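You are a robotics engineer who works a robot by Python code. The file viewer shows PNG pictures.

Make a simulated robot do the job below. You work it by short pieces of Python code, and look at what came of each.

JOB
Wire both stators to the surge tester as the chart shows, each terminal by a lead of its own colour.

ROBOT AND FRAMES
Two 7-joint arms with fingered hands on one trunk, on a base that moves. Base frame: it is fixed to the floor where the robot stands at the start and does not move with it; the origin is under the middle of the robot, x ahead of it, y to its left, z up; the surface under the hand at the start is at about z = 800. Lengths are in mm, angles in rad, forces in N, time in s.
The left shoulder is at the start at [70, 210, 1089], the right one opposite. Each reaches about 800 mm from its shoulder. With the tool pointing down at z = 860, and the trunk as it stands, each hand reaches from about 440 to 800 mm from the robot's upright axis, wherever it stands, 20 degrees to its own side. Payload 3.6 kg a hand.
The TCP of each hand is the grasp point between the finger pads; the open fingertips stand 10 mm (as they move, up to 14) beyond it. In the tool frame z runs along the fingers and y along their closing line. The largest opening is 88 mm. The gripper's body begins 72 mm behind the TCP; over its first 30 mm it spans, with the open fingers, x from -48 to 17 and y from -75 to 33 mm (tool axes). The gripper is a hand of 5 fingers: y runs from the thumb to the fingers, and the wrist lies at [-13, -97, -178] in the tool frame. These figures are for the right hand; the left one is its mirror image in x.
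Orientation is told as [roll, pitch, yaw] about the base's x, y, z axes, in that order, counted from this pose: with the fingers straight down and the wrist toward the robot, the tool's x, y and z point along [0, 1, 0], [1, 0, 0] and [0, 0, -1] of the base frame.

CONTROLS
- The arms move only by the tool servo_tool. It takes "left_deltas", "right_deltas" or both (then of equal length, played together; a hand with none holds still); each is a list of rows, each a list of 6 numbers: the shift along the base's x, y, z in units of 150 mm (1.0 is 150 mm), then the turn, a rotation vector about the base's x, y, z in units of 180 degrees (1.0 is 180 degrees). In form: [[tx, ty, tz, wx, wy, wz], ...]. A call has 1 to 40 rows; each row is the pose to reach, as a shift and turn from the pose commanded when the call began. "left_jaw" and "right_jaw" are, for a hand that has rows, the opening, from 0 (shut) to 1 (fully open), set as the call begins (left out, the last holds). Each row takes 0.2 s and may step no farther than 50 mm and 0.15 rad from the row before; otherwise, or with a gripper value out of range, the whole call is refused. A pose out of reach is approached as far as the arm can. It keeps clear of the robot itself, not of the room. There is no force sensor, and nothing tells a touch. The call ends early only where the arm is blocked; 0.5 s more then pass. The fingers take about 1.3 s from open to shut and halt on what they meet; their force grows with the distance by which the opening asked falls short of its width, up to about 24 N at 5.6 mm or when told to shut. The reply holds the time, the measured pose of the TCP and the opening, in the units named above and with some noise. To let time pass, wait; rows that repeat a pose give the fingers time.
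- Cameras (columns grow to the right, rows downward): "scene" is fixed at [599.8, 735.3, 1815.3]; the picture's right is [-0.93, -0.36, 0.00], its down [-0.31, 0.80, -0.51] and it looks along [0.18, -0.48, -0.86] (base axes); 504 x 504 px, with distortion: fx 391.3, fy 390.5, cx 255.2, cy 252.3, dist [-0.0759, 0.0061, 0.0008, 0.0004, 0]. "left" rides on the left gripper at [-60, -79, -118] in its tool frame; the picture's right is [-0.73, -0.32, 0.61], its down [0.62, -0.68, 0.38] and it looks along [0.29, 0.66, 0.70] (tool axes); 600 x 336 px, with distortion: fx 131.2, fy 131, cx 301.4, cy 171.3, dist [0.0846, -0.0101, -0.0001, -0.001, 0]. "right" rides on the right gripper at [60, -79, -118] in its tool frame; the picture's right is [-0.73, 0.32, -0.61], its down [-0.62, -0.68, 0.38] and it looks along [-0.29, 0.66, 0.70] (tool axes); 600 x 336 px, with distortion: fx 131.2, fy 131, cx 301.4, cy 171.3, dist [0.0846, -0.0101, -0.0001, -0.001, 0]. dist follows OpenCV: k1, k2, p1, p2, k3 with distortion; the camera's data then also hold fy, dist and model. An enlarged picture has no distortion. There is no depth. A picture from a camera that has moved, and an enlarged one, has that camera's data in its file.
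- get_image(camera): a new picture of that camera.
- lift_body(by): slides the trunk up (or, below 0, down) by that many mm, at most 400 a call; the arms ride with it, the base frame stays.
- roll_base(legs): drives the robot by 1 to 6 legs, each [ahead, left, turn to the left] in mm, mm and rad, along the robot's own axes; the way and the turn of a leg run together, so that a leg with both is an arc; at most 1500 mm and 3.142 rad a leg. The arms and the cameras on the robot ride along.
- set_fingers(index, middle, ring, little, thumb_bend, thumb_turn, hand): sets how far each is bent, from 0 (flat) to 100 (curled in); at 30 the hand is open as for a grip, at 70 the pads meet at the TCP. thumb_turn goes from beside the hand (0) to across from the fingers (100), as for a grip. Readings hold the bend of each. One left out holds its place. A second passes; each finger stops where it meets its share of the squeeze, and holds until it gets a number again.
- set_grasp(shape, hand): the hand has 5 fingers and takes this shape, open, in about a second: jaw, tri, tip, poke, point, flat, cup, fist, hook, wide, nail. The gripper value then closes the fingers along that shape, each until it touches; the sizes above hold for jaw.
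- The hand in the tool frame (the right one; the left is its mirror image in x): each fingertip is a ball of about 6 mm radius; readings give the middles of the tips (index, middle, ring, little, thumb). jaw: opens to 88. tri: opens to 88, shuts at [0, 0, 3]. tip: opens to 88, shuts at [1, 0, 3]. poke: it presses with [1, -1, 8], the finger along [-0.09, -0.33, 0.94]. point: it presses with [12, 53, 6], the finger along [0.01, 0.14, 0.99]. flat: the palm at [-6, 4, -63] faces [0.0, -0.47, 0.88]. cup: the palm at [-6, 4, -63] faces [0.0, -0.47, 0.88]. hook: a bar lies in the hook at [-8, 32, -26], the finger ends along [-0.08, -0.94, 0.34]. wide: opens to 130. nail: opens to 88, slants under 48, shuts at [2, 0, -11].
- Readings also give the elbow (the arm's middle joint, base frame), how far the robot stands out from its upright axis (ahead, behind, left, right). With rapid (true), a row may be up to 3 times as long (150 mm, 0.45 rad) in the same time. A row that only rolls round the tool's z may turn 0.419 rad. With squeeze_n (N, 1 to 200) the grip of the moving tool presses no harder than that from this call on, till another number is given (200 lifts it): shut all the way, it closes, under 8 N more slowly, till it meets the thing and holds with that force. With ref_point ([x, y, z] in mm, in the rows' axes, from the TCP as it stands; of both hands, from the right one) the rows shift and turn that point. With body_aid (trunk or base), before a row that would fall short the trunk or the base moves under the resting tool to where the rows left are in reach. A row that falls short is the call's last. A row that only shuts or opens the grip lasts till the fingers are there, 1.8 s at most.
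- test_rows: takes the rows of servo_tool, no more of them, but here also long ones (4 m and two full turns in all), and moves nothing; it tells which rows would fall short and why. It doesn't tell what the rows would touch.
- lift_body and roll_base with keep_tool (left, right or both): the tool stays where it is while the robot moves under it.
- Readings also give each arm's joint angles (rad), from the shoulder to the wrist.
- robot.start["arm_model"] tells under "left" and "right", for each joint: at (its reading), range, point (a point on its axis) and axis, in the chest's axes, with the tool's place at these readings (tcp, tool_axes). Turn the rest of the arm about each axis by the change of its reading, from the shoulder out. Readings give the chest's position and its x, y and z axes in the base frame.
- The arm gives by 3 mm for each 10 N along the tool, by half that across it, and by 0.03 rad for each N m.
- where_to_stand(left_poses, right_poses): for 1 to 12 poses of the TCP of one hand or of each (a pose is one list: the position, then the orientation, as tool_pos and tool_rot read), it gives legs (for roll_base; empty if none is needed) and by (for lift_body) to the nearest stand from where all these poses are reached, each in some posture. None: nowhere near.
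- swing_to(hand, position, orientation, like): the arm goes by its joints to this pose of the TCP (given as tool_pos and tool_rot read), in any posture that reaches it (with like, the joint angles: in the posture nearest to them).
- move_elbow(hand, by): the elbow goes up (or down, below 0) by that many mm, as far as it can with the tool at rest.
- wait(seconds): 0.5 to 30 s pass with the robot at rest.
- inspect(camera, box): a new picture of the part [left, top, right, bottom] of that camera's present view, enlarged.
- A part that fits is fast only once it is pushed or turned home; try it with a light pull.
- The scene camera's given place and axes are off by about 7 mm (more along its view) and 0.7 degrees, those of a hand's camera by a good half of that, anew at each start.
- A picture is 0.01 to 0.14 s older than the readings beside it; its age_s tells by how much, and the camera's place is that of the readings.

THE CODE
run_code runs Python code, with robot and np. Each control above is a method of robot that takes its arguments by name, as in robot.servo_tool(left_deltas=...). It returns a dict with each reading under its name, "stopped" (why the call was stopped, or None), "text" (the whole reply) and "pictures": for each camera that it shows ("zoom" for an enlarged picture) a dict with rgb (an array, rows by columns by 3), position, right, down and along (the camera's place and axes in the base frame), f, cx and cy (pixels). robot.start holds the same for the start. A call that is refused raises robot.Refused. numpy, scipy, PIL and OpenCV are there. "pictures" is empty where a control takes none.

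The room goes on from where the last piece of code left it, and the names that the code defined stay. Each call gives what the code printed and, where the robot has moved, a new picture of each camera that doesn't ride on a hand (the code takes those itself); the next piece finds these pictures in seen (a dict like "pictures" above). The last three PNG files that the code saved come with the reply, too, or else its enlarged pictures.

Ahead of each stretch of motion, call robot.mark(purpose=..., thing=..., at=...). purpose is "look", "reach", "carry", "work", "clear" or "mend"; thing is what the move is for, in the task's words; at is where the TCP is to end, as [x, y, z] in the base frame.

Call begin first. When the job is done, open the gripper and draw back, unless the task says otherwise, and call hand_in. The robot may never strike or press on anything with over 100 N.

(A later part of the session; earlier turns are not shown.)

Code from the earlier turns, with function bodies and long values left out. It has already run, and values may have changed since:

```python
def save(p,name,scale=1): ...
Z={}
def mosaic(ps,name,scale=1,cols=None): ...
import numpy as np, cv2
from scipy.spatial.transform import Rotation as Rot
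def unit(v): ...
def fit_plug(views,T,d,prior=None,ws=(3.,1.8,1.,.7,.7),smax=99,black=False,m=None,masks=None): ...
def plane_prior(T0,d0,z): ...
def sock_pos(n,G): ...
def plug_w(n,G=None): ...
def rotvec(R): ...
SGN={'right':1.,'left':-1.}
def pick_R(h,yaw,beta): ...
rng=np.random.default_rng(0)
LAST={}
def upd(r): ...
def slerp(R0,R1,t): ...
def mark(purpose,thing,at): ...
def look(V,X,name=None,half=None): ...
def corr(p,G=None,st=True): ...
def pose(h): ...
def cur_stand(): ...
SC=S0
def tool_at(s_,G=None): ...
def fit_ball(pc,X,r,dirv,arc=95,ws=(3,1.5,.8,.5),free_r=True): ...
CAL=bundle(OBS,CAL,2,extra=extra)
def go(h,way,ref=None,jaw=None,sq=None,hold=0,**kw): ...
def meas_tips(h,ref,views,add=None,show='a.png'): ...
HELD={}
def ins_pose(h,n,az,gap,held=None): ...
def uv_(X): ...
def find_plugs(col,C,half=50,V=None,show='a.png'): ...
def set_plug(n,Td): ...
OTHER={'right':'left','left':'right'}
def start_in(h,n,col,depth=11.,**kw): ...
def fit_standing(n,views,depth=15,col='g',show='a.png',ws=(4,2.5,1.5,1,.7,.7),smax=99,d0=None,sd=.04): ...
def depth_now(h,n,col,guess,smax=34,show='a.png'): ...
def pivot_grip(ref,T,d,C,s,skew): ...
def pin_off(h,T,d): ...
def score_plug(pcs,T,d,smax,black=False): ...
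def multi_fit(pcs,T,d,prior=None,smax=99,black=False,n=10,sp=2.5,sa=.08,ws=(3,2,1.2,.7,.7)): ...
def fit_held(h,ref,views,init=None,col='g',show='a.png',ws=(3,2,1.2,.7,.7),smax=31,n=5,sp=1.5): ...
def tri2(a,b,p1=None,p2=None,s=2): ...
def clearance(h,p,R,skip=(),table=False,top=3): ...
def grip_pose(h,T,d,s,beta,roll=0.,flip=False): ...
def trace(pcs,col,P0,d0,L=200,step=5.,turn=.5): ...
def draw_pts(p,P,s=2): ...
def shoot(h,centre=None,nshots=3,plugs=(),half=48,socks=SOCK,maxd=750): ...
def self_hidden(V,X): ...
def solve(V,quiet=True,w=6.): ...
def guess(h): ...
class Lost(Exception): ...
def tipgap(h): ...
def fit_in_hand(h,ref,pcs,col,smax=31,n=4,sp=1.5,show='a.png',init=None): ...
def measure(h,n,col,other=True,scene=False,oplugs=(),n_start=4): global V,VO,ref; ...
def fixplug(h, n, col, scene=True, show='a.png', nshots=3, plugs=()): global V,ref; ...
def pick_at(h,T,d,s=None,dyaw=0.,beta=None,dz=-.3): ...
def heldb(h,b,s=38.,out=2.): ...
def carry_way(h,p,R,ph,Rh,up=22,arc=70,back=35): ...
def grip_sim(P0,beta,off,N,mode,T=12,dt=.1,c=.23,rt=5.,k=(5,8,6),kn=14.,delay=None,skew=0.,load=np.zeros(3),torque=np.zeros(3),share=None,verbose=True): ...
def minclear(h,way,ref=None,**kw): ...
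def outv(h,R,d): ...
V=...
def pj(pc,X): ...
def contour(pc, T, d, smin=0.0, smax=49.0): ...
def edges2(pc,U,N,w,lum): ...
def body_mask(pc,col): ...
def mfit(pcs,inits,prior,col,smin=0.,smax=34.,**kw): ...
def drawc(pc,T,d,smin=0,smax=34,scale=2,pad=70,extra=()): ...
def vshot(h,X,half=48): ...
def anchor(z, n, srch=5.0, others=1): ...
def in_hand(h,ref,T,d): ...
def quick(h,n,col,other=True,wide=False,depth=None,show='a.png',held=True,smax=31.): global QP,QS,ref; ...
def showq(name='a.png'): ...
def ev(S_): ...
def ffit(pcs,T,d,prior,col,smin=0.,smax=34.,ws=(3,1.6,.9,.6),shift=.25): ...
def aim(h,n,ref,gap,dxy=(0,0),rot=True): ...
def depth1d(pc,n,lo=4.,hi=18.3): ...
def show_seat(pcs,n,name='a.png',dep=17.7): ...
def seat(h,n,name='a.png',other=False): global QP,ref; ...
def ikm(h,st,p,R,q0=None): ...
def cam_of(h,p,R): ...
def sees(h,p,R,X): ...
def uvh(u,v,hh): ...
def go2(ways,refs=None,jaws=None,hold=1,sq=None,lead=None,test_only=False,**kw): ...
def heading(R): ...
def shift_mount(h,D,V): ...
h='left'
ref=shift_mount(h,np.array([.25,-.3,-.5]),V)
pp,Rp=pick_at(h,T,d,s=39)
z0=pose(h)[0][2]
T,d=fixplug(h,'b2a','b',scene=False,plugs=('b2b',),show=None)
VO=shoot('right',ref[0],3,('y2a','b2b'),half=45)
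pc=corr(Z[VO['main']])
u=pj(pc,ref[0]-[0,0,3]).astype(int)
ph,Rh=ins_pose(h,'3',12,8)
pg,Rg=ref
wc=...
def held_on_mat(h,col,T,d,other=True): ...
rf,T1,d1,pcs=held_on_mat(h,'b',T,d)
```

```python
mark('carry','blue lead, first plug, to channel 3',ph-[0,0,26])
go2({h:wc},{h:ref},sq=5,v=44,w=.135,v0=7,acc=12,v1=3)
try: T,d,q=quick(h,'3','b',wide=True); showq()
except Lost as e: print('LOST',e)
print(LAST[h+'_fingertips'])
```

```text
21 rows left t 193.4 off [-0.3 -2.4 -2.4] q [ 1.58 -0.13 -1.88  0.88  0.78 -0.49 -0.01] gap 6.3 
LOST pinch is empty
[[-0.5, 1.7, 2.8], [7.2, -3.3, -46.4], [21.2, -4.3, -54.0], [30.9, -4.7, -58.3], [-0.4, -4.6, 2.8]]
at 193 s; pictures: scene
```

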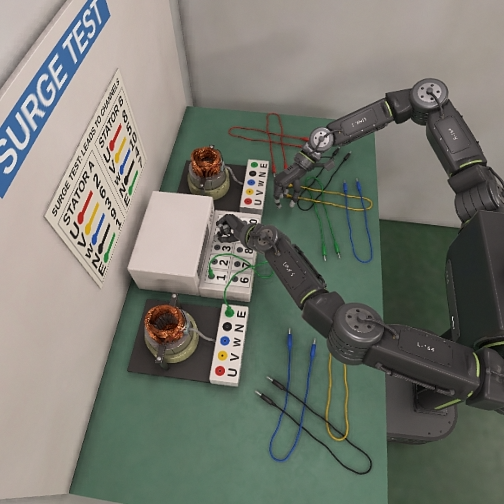

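```python
z=robot.inspect(camera='scene',box=[230,310,390,480])['pictures']['zoom']; save(z,'b.png',1.8)
F=find_plugs('b',uvh(680,230,0),60)
for n in('k2a','k2b','b2b'):
    T0,d0=plug_w(n); pc=corr(look(SC,T0-30*d0,None,35)); T1,d1,q=fit_plug([pc],T0,d0,plane_prior(T0,d0,T0[2]),ws=(6,4,2.5,1.5,1,.7),black=n[0]=='k'); print(n,(T1-T0).round(1),q)
```

```text
0 tip [628.8 378.3 802.3] u,v 701 218 yaw rel -85.2 [(0.25, 135, 135)]
1 tip [556.4 381.4 802.3] u,v 631 238 yaw rel -96.0 [(0.26, 124, 136)]
k2a [ 2.5 -4.1 -0. ] [(0.67, 127, 145)]
k2b [ 0.1  0.9 -0. ] [(0.54, 128, 139)]
b2b [-1.  -0.7 -0. ] [(0.27, 125, 137)]
at 193 s; pictures: b.png, a.png
```

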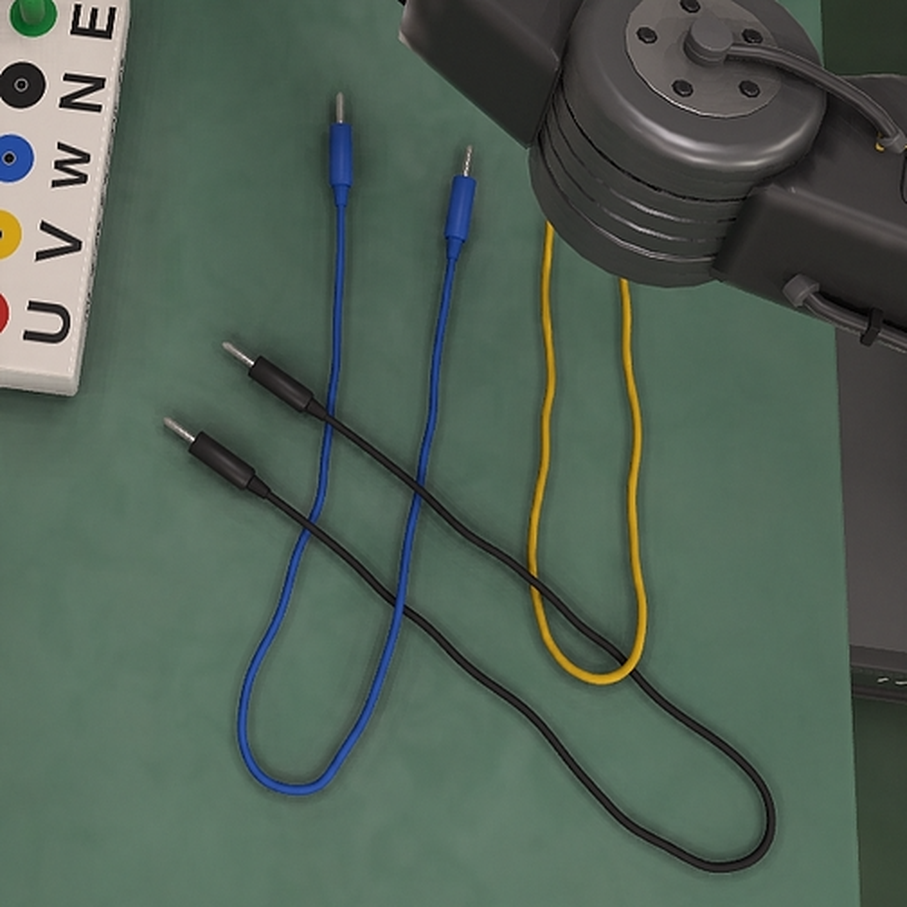

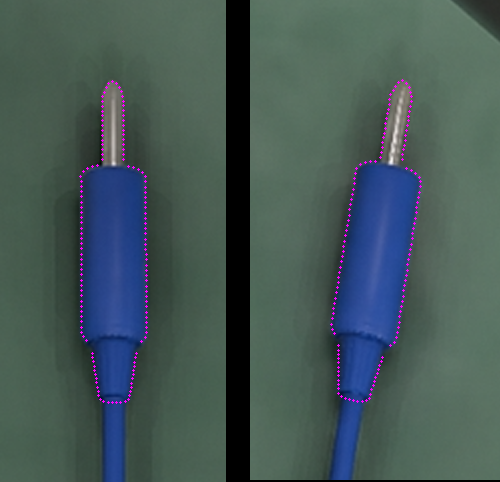

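```python
set_plug('b2a',F[0]); set_plug('b2b',F[1])
for n in('k2a','k2b'):
    T0,d0=plug_w(n); pc=corr(look(SC,T0-30*d0,None,35)); T1,d1,q=fit_plug([pc],T0,d0,plane_prior(T0,d0,T0[2]),ws=(6,4,2.5,1.5,1,.7),black=True); set_plug(n,(T1,d1))
HELD.pop(h,None); BETA=np.radians(43)
T,d=plug_w('b2a'); pp,Rp=pick_at(h,T,d,s=39); p0,R0=guess(h); f=heading(R0)
w=[(p0-40*f+[0,0,14],R0),(uvh(760,130,120),slerp(R0,Rp,.55)),(pp+[0,0,45],slerp(R0,Rp,.97)),(pp+[0,0,10],Rp)]
print(minclear(h,w,(p0,R0)),clearance(h,pp,Rp,table=True,top=6))
mark('mend','blue lead, first plug',pp)
go2({h:w},jaws={h:.24},v=44,w=.135,v1=4)
T,d=fixplug(h,'b2a','b',scene=True,plugs=('b2b','y2a'))
```

```text
((32.4, 'itip', 'tback', 0), 40) [(1.4, 'ttip', 'table'), (1.7, 'itip', 'table'), (8.5, 'ldip', 'table'), (8.8, 'lpip', 'table'), (10.1, 'rdip', 'table'), (10.5, 'idip', 'table')]
21 rows left t 197.9 off [-0.3  0.7  0.1] q [ 0.62  0.96 -1.    2.15  0.57 -0.76  1.56] gap 33.5 
  locate: true-reading [ 0.1  2.5 -3.4] [-0.0004 -0.0001  0.0003] sd [0.1  0.08 0.25] res 0.3 0.7   L116 saw 10 2 4 5 6 7 9 AN AU AV AW BE BN BV BW b2b
  lying b2a moved [0.  0.3 0.2] mid z -0.03 dyaw 0.1 slope 0.006 (1.31, [(0.4, 80, 98), (0.27, 111, 116)])
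at 198 s; pictures: scene, a.png
```

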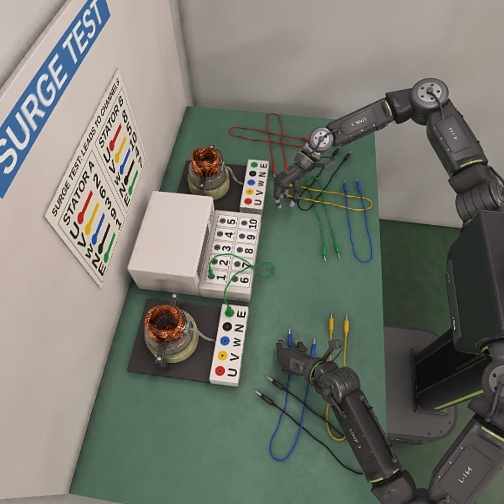

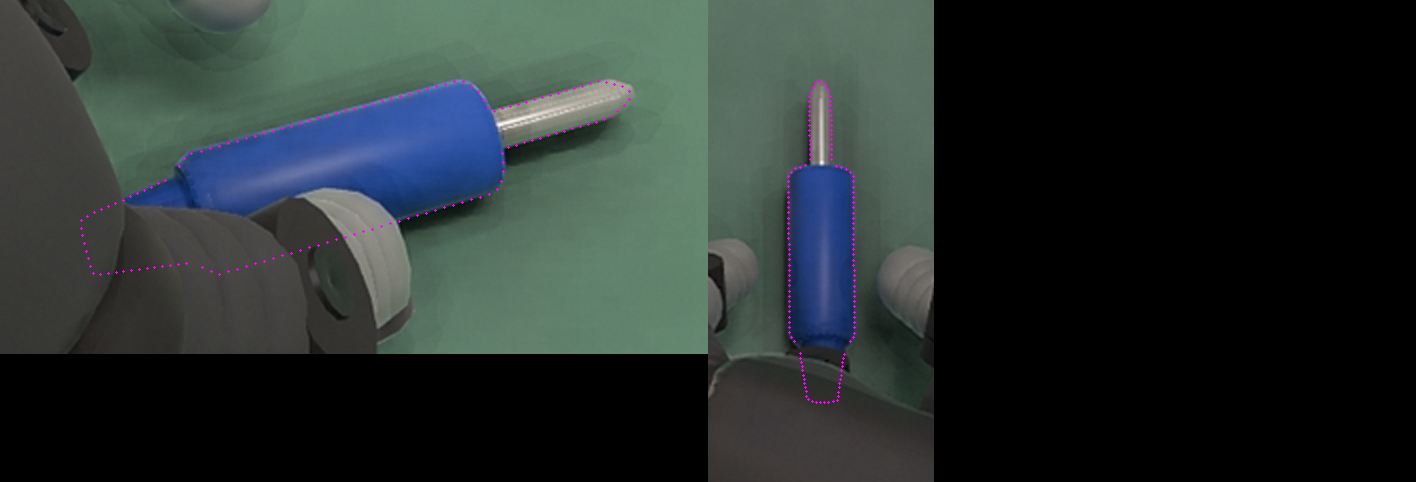

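```python
open('lib18.py','a').write('''
def audit(h,col,T,d,show='a.png',plugs=(),scene=False):
    global V,VO,ref
    X=T-28*d; V=shoot(h,X,3,plugs,half=50); ref=solve(V); VO=shoot(OTHER[h],X,2,plugs,half=48); solve(VO); pcs=[corr(Z[V['main']]),corr(Z[VO['main']])]
    if scene: pcs.append(corr(look(SC,X,None,32)))
    p,R=ref; tp=LAST[h+'_fingertips']; o0=outv(h,R,d)
    if h in HELD: T,d=p+R@HELD[h][0],R@HELD[h][1]
    T1,d1,q,sd=mfit(pcs,[(T-38*d+oo*o0+38*dd,dd) for db in(0,-.12,.1,-.25) for oo in(0,2) for dd in[unit(d+db*o0)]],lambda a,b:np.r_[(a-T)/15,(b-d)/.4],col,0,[32]+[45]*(len(pcs)-1),shift=.35)
    B=[]
    for k,dv,r0 in((0,[0,-.4,.9],5.9),(4,[0,.5,.85],6.7)):
        X0=p+R@np.array(tp[k]); pc=pcs[1]; Xb,r_,n=fit_ball(pc,X0,r0,R@np.array([0,.25 if k==0 else 0,1.]),arc=75,ws=(1.6,1.,.6)); B.append(Xb)
    Tt,dt,info=in_hand(h,ref,T1,d1); HELD[h]=(Tt,dt); o=outv(h,R,d1); m=(B[0]+B[1])/2
    bo=[(np.array([tp[k][0],0,tp[k][2]-3.]))@(R.T@o) for k in(0,4)]
    print('  t',LAST['time_s'],info,'q',np.round(q,2),'balls out: read',np.round(bo,1),'TCP',round(p[2]-CAL['zt'][0],1),'tips',tp[0],tp[4])
    if show: mosaic([drawc(pc,T1,d1,0,45,pad=60) for pc in pcs],show)
    return T1,d1
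''');exec(open('lib18.py').read())
pp,Rp=pick_at(h,T,d,s=39); pp[2]=CAL['zt'][0]+8.8
go(h,[(pp,Rp)],ref,hold=1,v=5,v0=4,v1=1.5)
go(h,[(pp+[0,0,.01],Rp)],(pp,Rp),jaw=0,sq=12)
T,d=audit(h,'b',T,d,plugs=('b2b',))
```

```text
rows 4 off [-1.5  1.5  1.1] [-0.001 -0.    -0.004] left t 199.2 p [614.5 416.6 809.5] w 21.1 tips [-0.4, 16.4, 2.3] [-1.3, -17.2, 1.9] elbow [257. 695. 942.] q [ 0.62  0.95 -1.03  2.13  0.53 -0.74  1.58] chest z 1092.9 stopped None
rows 1 off [-0.3  0.5  0.5] [0. 0. 0.] left t 200.0 p [614.2 417.1 810. ] w 0.0 tips [-0.9, 11.1, 4.9] [-0.9, -9.8, 3.9] elbow [257. 695. 942.] q [ 0.62  0.95 -1.03  2.13  0.54 -0.74  1.58] chest z 1092.9 stopped None
  t 200.0 {'beta': 43.2, 'skew': -0.3, 's': 40.1, 'out': 2.3, 'y': 1.6, 'gap': 20.9} q [0.8  0.48] balls out: read [0.8 0. ] TCP 10.4 tips [-0.9, 11.1, 4.9] [-0.9, -9.8, 3.9]
at 200 s; pictures: scene, a.png
```

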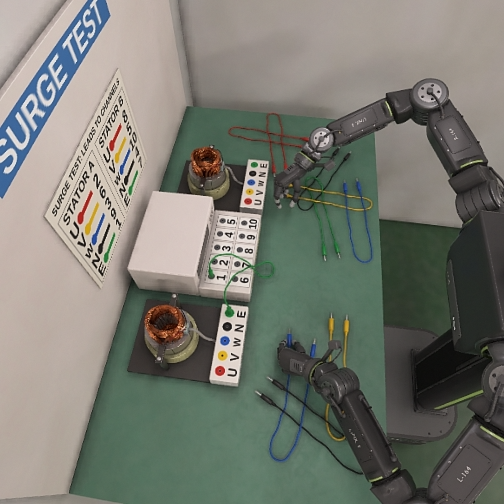

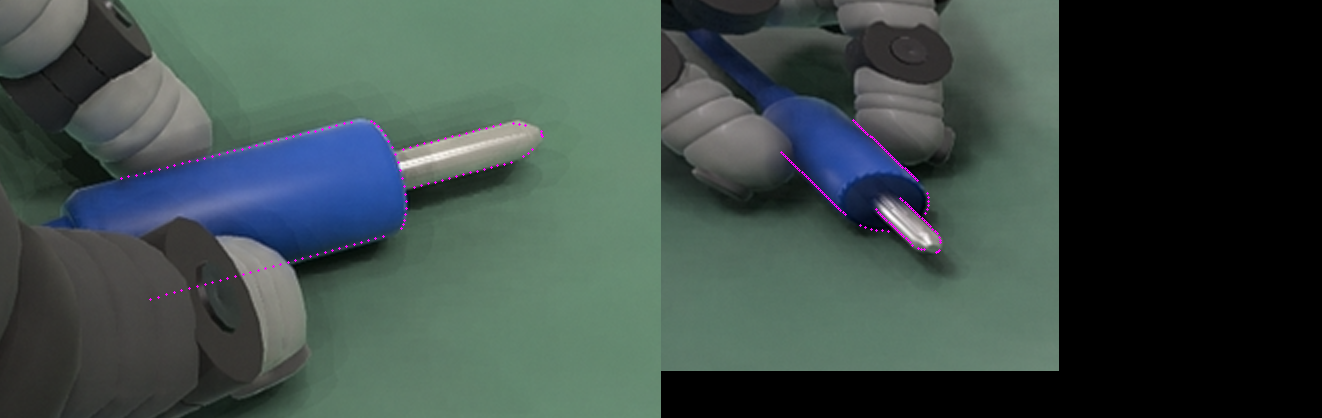

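```python
ph,Rh=ins_pose(h,'3',12,8,heldb(h,40,39,3))
mark('carry','blue lead, first plug, to channel 3',ph-[0,0,26])
go(h,[(ref[0]+[0,0,20],ref[1])],ref,sq=8,v=10,v0=4,v1=5)
T,d=audit(h,'b',T+[0,0,20],d,plugs=('b2b',))
```

```text
rows 3 off [ 1.3 -0.3 -2.2] [ 0.002  0.002 -0.   ] left t 201.1 p [615.5 416.8 827.8] w 6.0 tips [-1.3, 8.7, 3.3] [-0.9, -10.1, 3.9] elbow [258. 697. 948.] q [ 0.65  0.96 -1.01  2.17  0.58 -0.78  1.58] chest z 1092.8 stopped None
  t 201.1 {'beta': 40.9, 'skew': -3.0, 's': 38.8, 'out': 2.3, 'y': 0.7, 'gap': 18.8} q [0.74 0.6 ] balls out: read [-0.6  0.1] TCP 28.4 tips [-1.3, 8.7, 3.3] [-0.9, -10.1, 3.9]
at 201 s; pictures: scene, a.png
```

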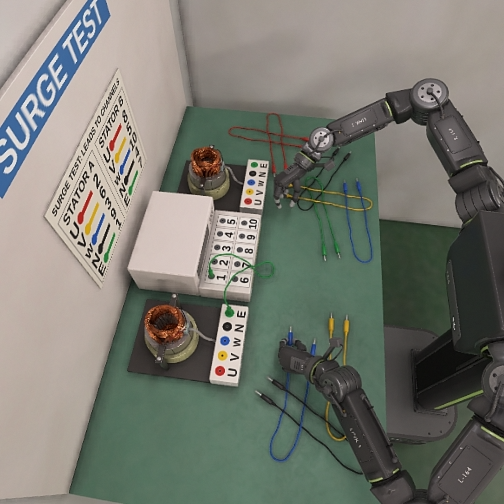

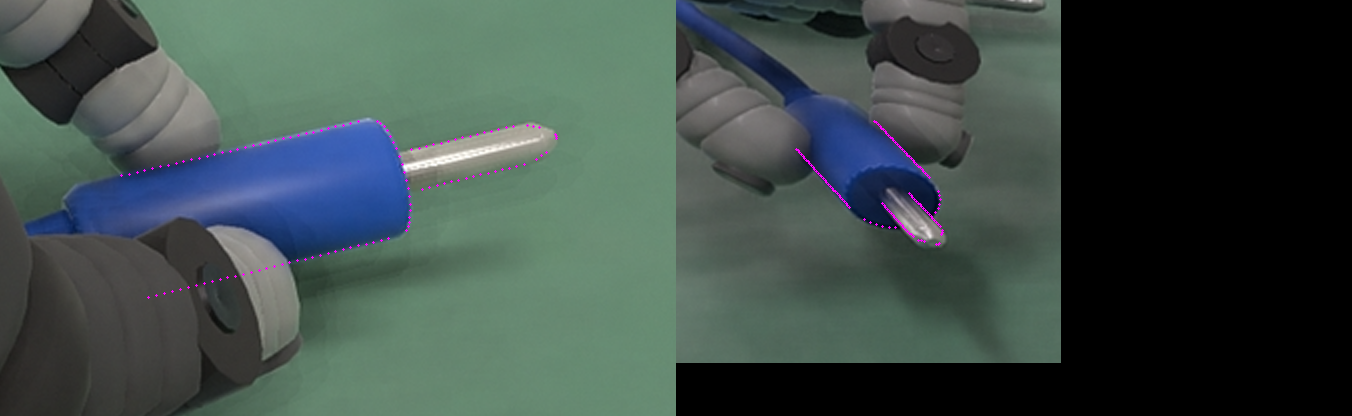

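```python
pg,Rg=ref; ph,Rh=ins_pose(h,'3',12,8)
pm,Rm_=uvh(765,120,122),slerp(Rg,Rh,.7)
go(h,[((pg+pm)/2+[0,0,14],slerp(Rg,Rh,.35)),(pm,Rm_)],ref,sq=6,v=34,w=.125,v0=8,acc=11,v1=10)
print('gap',tipgap(h))
if tipgap(h)>14:
    p,R=guess(h); T,d=audit(h,'b',p+R@HELD[h][0],R@HELD[h][1],plugs=('b2b',))
```

```text
rows 14 off [-0.8 -1.5 -0.2] [ 0.001 -0.006  0.003] left t 204.4 p [713.9 295.4 921.2] w 0.0 tips [-2.0, 2.7, 3.3] [0.4, -3.9, 2.5] elbow [ 441.  597. 1026.] q [ 1.31  0.42 -1.41  1.91  0.52 -1.11  0.62] chest z 1094.8 stopped None
gap 6.6
at 204 s; pictures: scene
```

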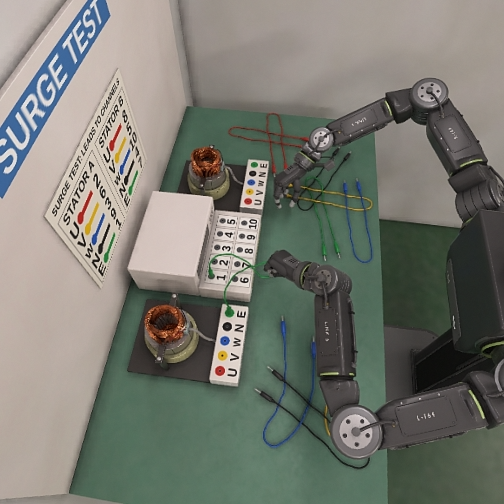

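```python
z=robot.inspect(camera='scene',box=[230,300,370,460])['pictures']['zoom']; save(z,'a.png',1.8)
z=robot.inspect(camera='scene',box=[245,345,315,415])['pictures']['zoom']; save(z,'b.png',1.8)
F=find_plugs('b',uvh(700,200,0),50,show=None); Fk=find_plugs('k',uvh(730,370,0),50,show=None)
```

```text
0 tip [659.2 351.4 802.3] u,v 724 185 yaw rel -80.2 [(0.25, 135, 136)]
1 tip [561.8 376.6 802.3] u,v 635 232 yaw rel -86.5 [(0.24, 106, 131)]
0 tip [509.  487.7 802.3] u,v 610 353 yaw rel 105.9 [(0.74, 37, 59)]
at 204 s; pictures: a.png, b.png
```

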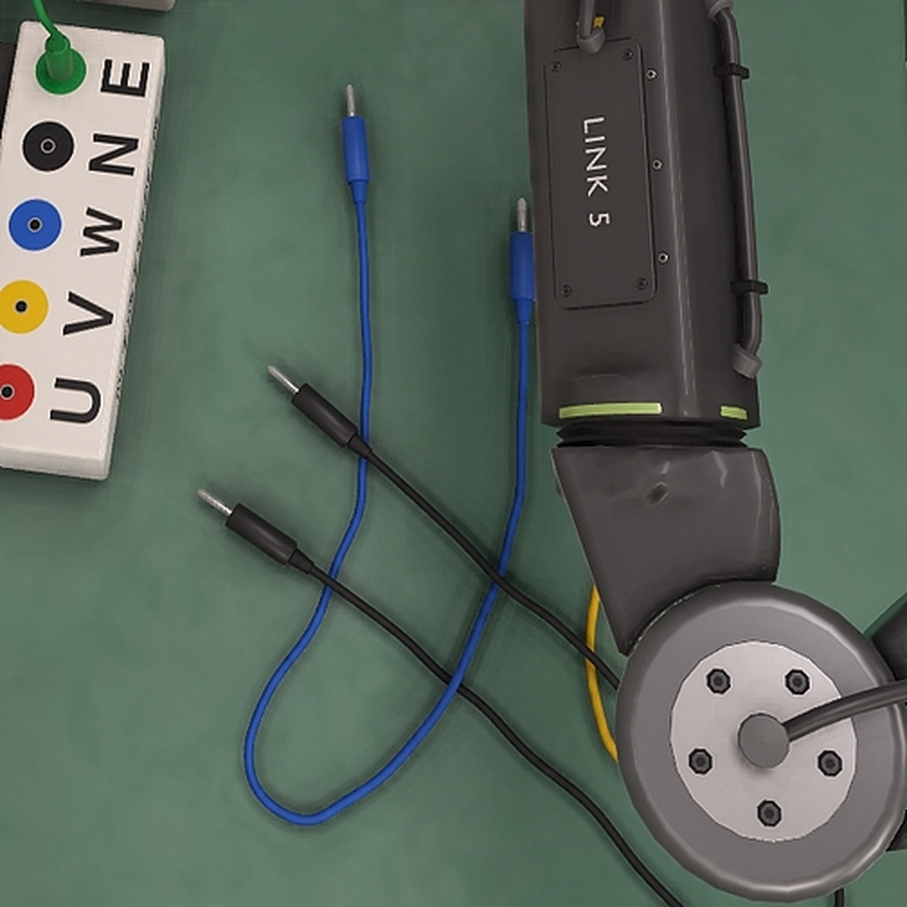

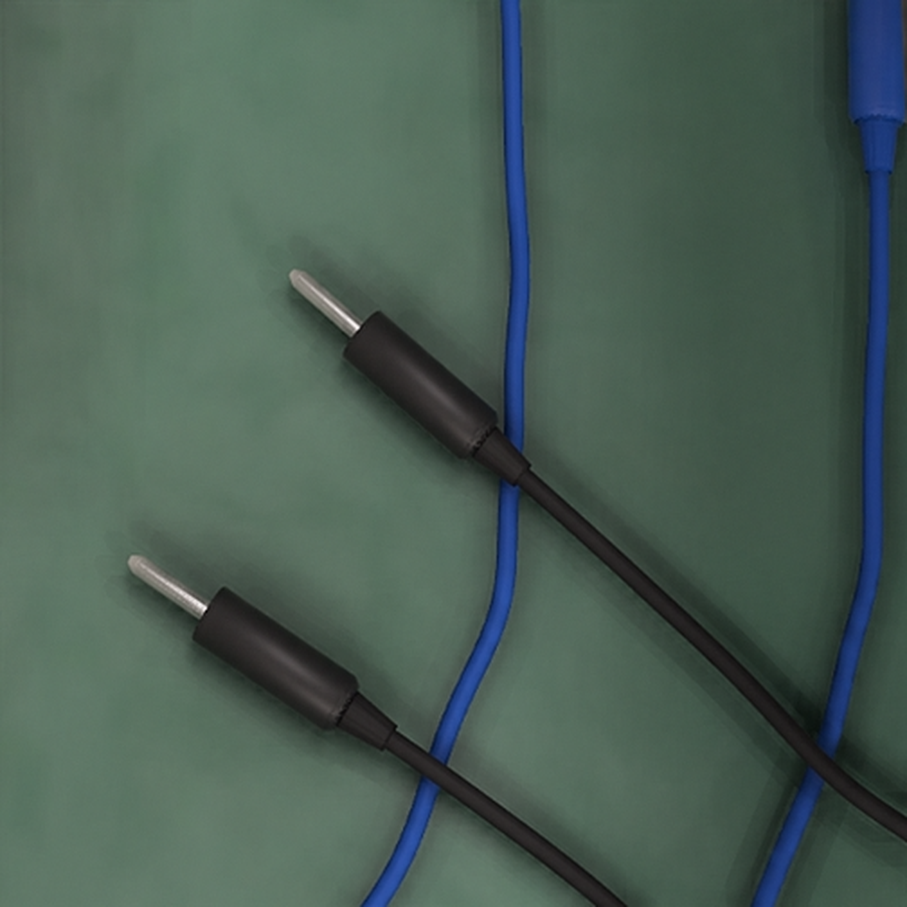

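```python
set_plug('b2a',F[0]); set_plug('b2b',F[1]); HELD.pop(h,None)
T,d=plug_w('b2a'); Rp=pick_R(h,np.arctan2(d[1],d[0]),np.radians(22)); pp=T-44*d-Rp@[SGN[h]*2,0,-9]; pp[2]=CAL['zt'][0]+16
p0,R0=guess(h); w=[(pp+[0,0,45]+.15*(p0-pp)*[1,1,0],slerp(R0,Rp,.9)),(pp,Rp)]
go2({h:w},test_only=True,v=40,w=.13,v1=4)
mark('mend','blue lead, first plug',pp-[0,0,16])
upd(robot.set_grasp(shape='nail',hand=h)); print(LAST[h+'_fingertips'])
go2({h:w},jaws={h:.25},v=40,w=.13,v1=4); print(LAST[h+'_fingertips'],LAST[h+'_gripper_width'])
T,d=fixplug(h,'b2a','b',scene=True,plugs=('b2b','y2a'))
VO=shoot('right',ref[0]+[0,0,0],3,('y2a','b2b'),half=45); solve(VO); save(Z[VO['main']],'b.png',2); print(ref[0][2]-CAL['zt'][0])
```

```text
14 rows every row is in reach {'left': {'err': 0.0, 'margin': 0.13, 'end': 0.22, 'elbow_min': 997, 'q': [1.17, 0.73, -1.53, 2.07, 0.52, -1.19, 1.81]}}
[[-0.1, 44.0, 3.1], [7.6, -4.2, -40.1], [21.4, -5.9, -48.4], [29.8, -7.6, -53.7], [-0.1, -48.6, 2.0]]
14 rows left t 209.0 off [ 1.1 -2.9  0.4] q [ 1.08  0.72 -1.42  2.08  0.5  -1.25  1.74] gap 34.8 
[[-1.5, 17.0, -9.3], [7.3, -2.7, -39.2], [19.7, -5.9, -45.6], [31.8, -7.1, -51.3], [-0.7, -17.8, -11.9]] 22.1
  locate: true-reading [ 0.4  1.4 -2.4] [ 0.0005  0.0007 -0.0004] sd [0.07 0.11 0.16] res 0.5 2.0   L121 saw 1 4 6 7 8 AE AN AU AV AW b2b
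  lying b2a moved [-0.   0.   0.3] mid z -0.47 dyaw -0.5 slope 0.022 (1.05, [(0.47, 97, 127), (0.25, 48, 62)])
17.68563512402102
at 209 s; pictures: scene, a.png, b.png
```

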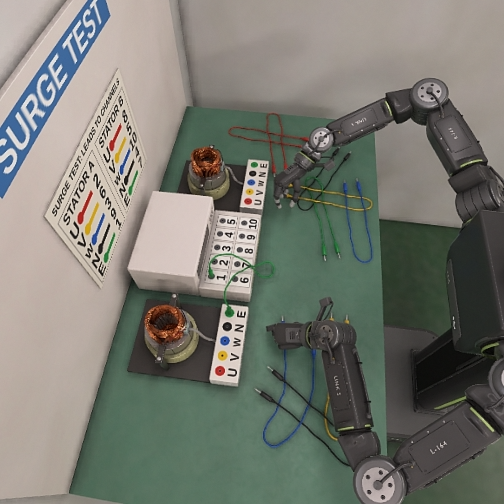

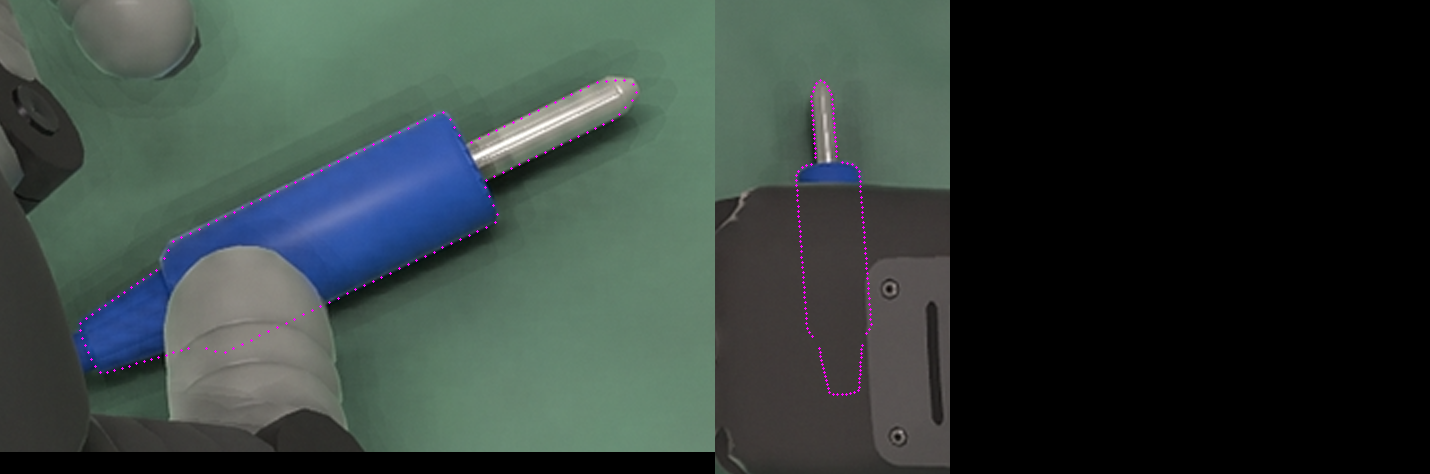

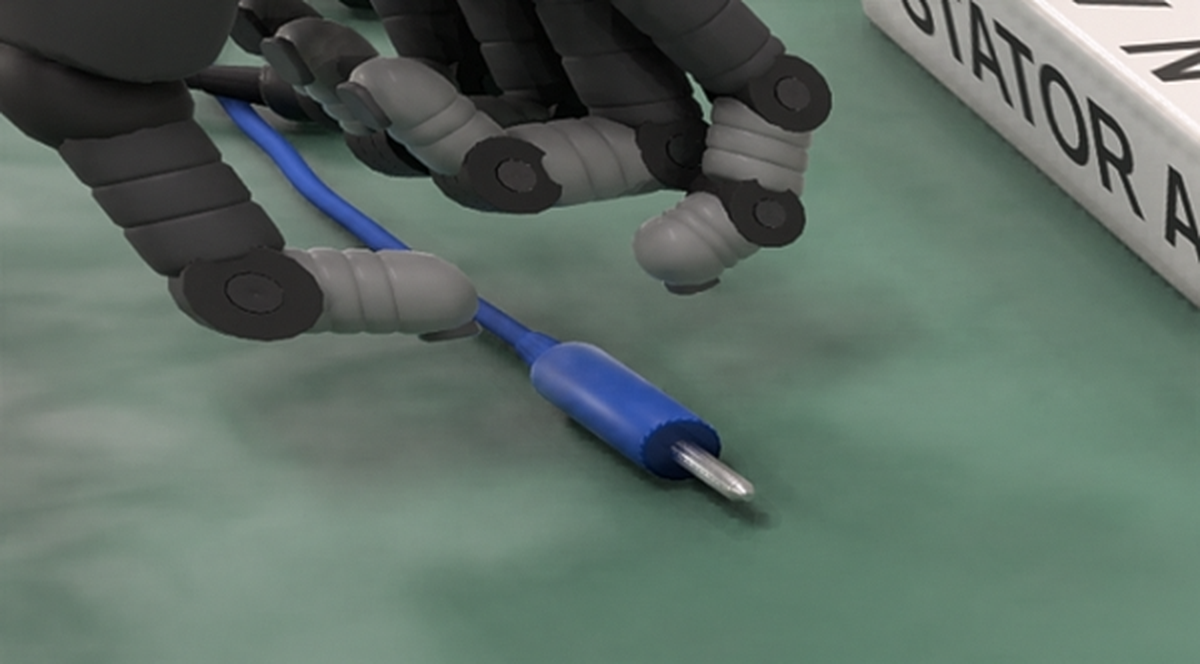

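```python
open('lib18.py','a').write('''
def nail_at(h,T,d,s=43.,beta=22.,roll=2.,hm=6.5,dyaw=0.):
    yaw=np.arctan2(d[1],d[0])+np.radians(dyaw); R=pick_R(h,yaw,np.radians(beta)); dh=np.array([np.cos(yaw),np.sin(yaw),0]); ax=dh*np.sign(np.cross(dh,R[:,1])[2]); R=Rot.from_rotvec(ax*np.radians(roll)).as_matrix()@R
    pg=T-s*d; pg[2]+=hm-6.05; return pg-R@[SGN[h]*1.2,-.4,-10.6],R
''');exec(open('lib18.py').read())
pp,Rp=nail_at(h,T,d); print(Rp[:,1].round(3),(pp-ref[0]).round(1))
go(h,[(pp+[0,0,8],Rp),(pp,Rp)],ref,hold=1,v=8,v0=6,v1=2)
z1=vshot('right',pp+[0,0,10],45)
go(h,[(pp+[0,0,.01],Rp)],(pp,Rp),jaw=0,sq=6); print(LAST[h+'_fingertips'])
z2=vshot('right',pp+[0,0,10],45); z3=vshot(h,T-28*d,48); mosaic([z1,z2,z3],'a.png',1.5,2)
```

```text
[0.92  0.391 0.035] [  0.8   1.  -22.1]
rows 4 off [-1.3  3.7  2. ] [-0.     0.    -0.001] left t 209.9 p [642.5 390.9 796.2] w 22.2 tips [-1.5, 17.0, -9.3] [-1.8, -15.9, -12.4] elbow [354. 660. 968.] q [ 1.03  0.72 -1.44  2.06  0.41 -1.2   1.75] chest z 1094.0 stopped None
rows 1 off [-0.1  0.   0.2] [-0.    -0.     0.001] left t 210.7 p [642.4 390.9 796.4] w 10.5 tips [-2.6, 9.3, -9.5] [-2.5, -12.8, -12.2] elbow [354. 660. 968.] q [ 1.03  0.72 -1.44  2.06  0.41 -1.2   1.75] chest z 1093.9 stopped None
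[[-2.6, 9.3, -9.5], [7.7, -4.2, -39.1], [19.7, -5.9, -45.6], [31.8, -7.1, -51.3], [-2.5, -12.8, -12.2]]
at 211 s; pictures: scene, a.png
```

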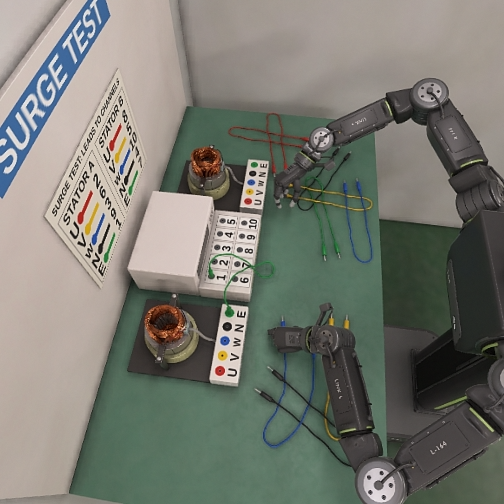

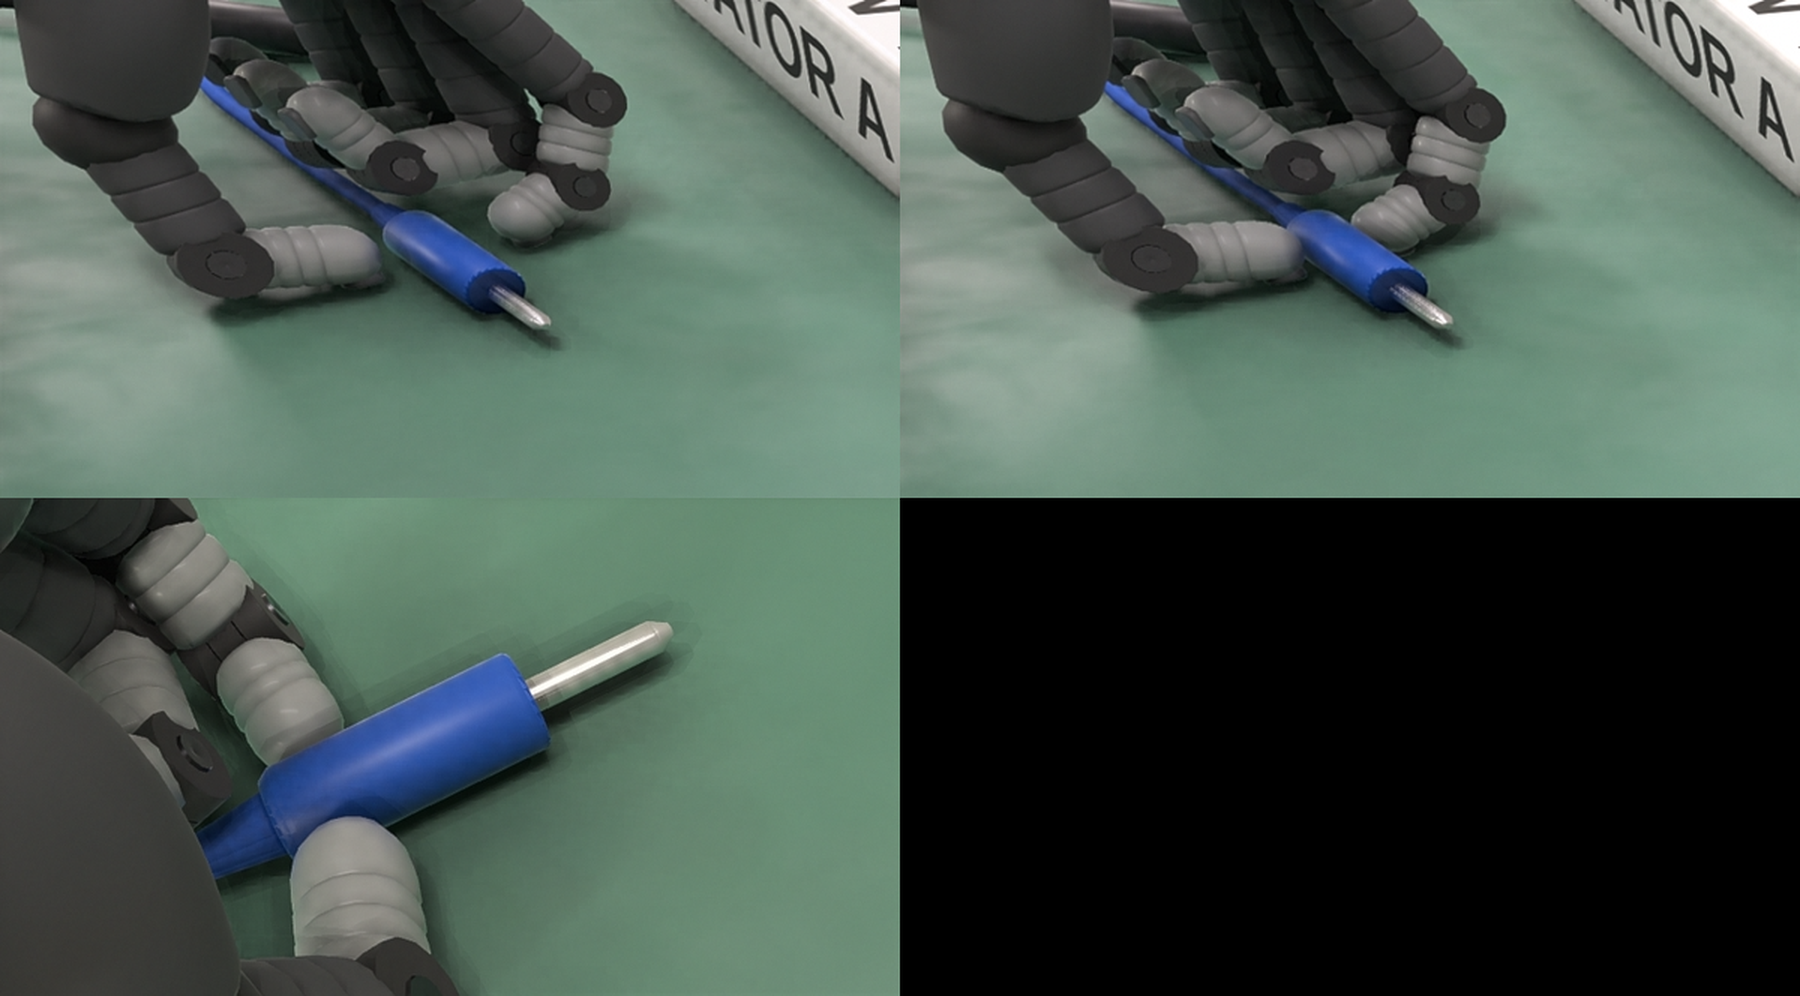

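```python
s=open('lib17.py').read()
s=s.replace("p,R=ref; Tt,dt=(T-p)@R,d@R; s=(Tt-[0,0,3])@dt; c=Tt-s*dt-[0,0,3];","p,R=ref; Tt,dt=(T-p)@R,d@R; s=(Tt-pcen(h))@dt; c=Tt-s*dt-pcen(h);")
s=s.replace("C=p+R@np.array([0,(tp[0][1]+tp[4][1])/2-.5,3.])","C=p+R@(pcen(h)+[0,(tp[0][1]+tp[4][1])/2-.5,0])")
s=s.replace("def in_hand(","def pcen(h): return np.array([SGN[h]*1.5,0,-11.]) if LAST[h+'_shape']=='nail' else np.array([0,0,3.])\ndef in_hand(")
s=s.replace("(S[2]-T[2]-depth)/15]","(S[2]-T[2]-depth)/15,max(0,S[2]-T[2]-18)/.1]")
open('lib17.py','w').write(s); exec(s)
s=open('lib18.py').read().replace("C=ref[0]+ref[1]@[0,-.5,3.]","C=ref[0]+ref[1]@(pcen(h)+[0,-.5,0])").replace("(np.array([tp[k][0],0,tp[k][2]-3.]))@(R.T@o)","(np.array([tp[k][0],0,tp[k][2]])-pcen(h))@(R.T@o)")
s=s.replace("X0=p+R@np.array(tp[k]); pc=pcs[1]; Xb,r_,n=fit_ball(pc,X0,r0,R@np.array([0,.25 if k==0 else 0,1.]),arc=75,ws=(1.6,1.,.6)); B.append(Xb)","B.append(p+R@np.array(tp[k]))")
s+='''
def heldb(h,b,s=38.,out=2.):
    b=np.radians(b); d=np.array([SGN[h]*np.cos(b),0,np.sin(b)]); o=np.array([-SGN[h]*np.sin(b),0,np.cos(b)]); return pcen(h)+[0,-.3,0]+s*d+out*o,d
'''
open('lib18.py','w').write(s); exec(s)
print(LAST[h+'_shape']); HELD[h]=heldb(h,21,43,2)
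mark('carry','blue lead, first plug, to channel 3',sock_pos('3',CAL)+[10,0,25])
go(h,[(pp+[0,0,24],Rp)],(pp,Rp),sq=12,v=8,v0=5,v1=6)
p,R=guess(h); T,d=audit(h,'b',p+R@HELD[h][0],R@HELD[h][1],plugs=('b2b',))
```

```text
nail
rows 4 off [ 2.7 -1.2 -2.3] [-0.001 -0.004  0.001] left t 212.1 p [645.1 389.7 818.1] w 5.1 tips [-3.9, 7.1, -10.0] [-2.8, -12.6, -11.9] elbow [360. 664. 983.] q [ 1.09  0.73 -1.43  2.1   0.48 -1.24  1.75] chest z 1091.8 stopped None
  t 212.1 {'beta': 21.4, 'skew': -4.5, 's': 45.6, 'out': 0.8, 'y': -1.7, 'gap': 19.7} q [0.72 0.62] balls out: read [ 0.1 -1.3] TCP 18.7 tips [-3.9, 7.1, -10.0] [-2.8, -12.6, -11.9]
at 212 s; pictures: scene, a.png
```

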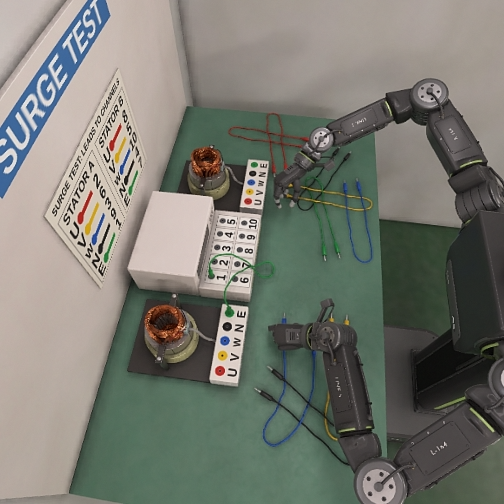

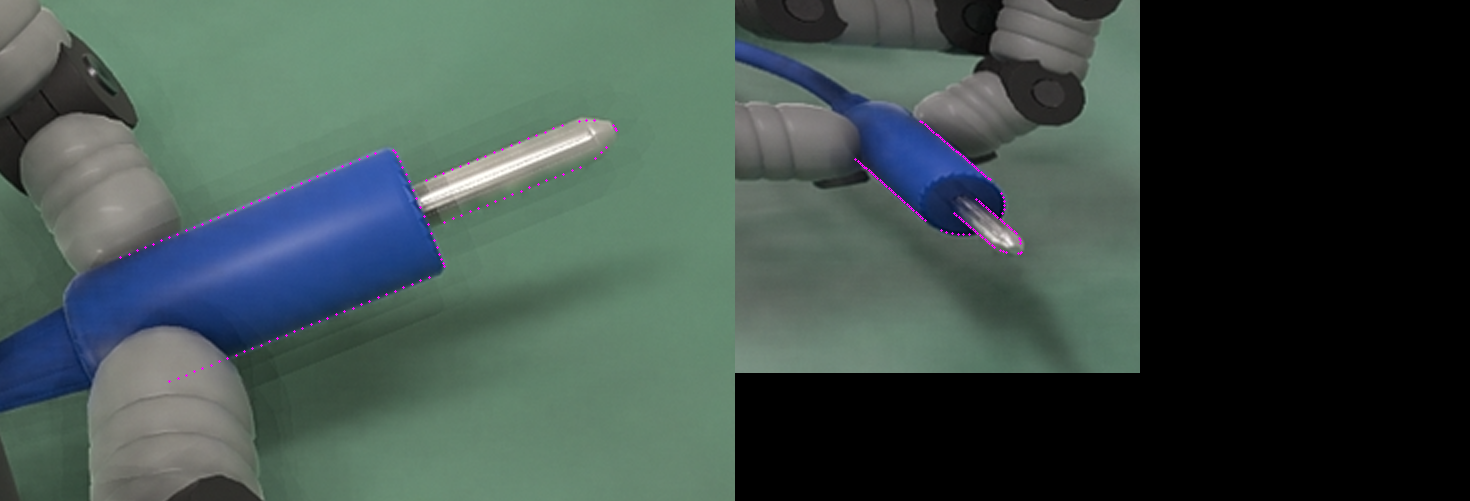

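```python
pg,Rg=ref; ph,Rh=ins_pose(h,'3',18,8)
print(uv_(ph),clearance(h,ph-[0,0,26],Rh),ikm(h,cur_stand(),ph-[0,0,26],Rh)[1:])
pm,Rm_=uvh(765,95,105),slerp(Rg,Rh,.55)
go(h,[((pg+pm)/2+[0,0,5],slerp(Rg,Rh,.2)),(pm,Rm_)],ref,v=26,w=.11,v0=6,acc=7,v1=10)
print('gap',tipgap(h))
if tipgap(h)>14:
    p,R=guess(h); T,d=audit(h,'b',p+R@HELD[h][0],R@HELD[h][1],plugs=('b2b',))
```

```text
[938.4  25.3 112. ] [(3.3, 'itip', 'tback'), (11.6, 'idip', 'tback'), (15.3, 'ttip', 'panel')] (np.float64(1.5899574013988883e-05), np.float64(0.18843872713524137))
rows 12 off [-1.2  0.8  0.6] [0.004 0.003 0.001] left t 215.1 p [719.6 272.8 905. ] w 4.1 tips [-2.9, 7.2, -10.1] [-3.5, -12.3, -11.4] elbow [ 483.  511. 1145.] q [ 1.78  0.1  -1.99  1.81  0.52 -1.3   1.41] chest z 1093.4 stopped None
gap 19.5
Traceback (most recent call last):
  File "code148", line 7, in <module>
    p,R=guess(h); T,d=audit(h,'b',p+R@HELD[h][0],R@HELD[h][1],plugs=('b2b',))
                      ~~~~~^^^^^^^^^^^^^^^^^^^^^^^^^^^^^^^^^^^^^^^^^^^^^^^^^^
IndexError: list index out of range
at 216 s; pictures: scene, 1203_zoom.png, 1204_zoom.png, 1205_zoom.png
```

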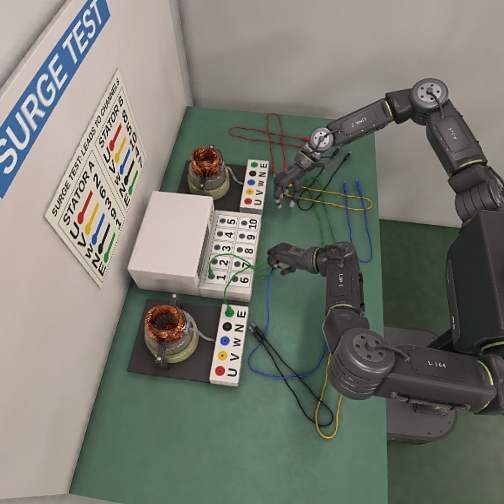

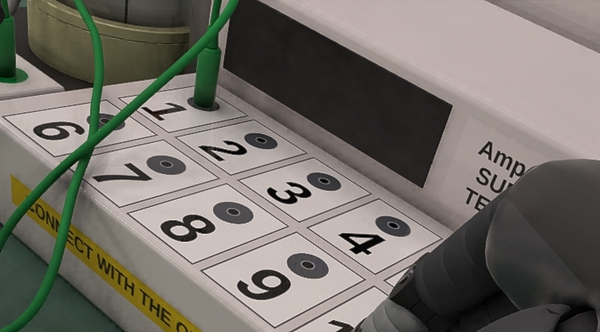

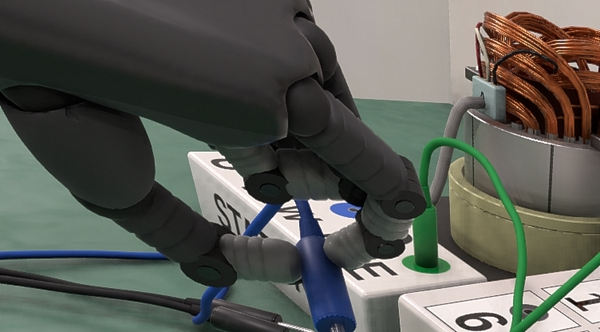

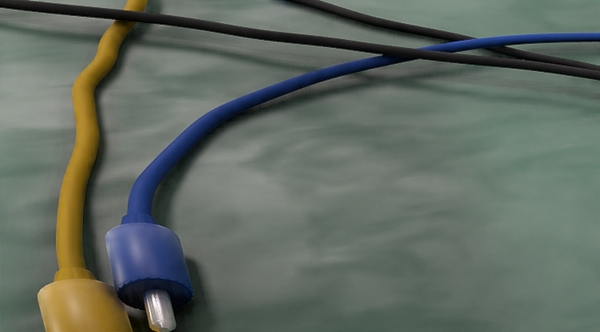

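```python
p,R=guess(h); T,d=audit(h,'b',p+R@HELD[h][0],R@HELD[h][1],show='c.png')
z=robot.inspect(camera='scene',box=[220,250,370,450])['pictures']['zoom']; z2=robot.inspect(camera='scene',box=[232,300,302,390])['pictures']['zoom']; mosaic([z,z2],'a.png',1.8)
z3=look(VO,uvh(780,280,10),None,40); save(z3,'b.png',2)
```

```text
t 215.1 {'beta': 24.3, 'skew': -2.2, 's': 44.7, 'out': -2.7, 'y': -0.0, 'gap': 19.5} q [0.24 0.51] balls out: read [ 0.2 -1.2] TCP 105.6 tips [-2.9, 7.2, -10.1] [-3.5, -12.3, -11.4]
at 216 s; pictures: c.png, a.png, b.png
```

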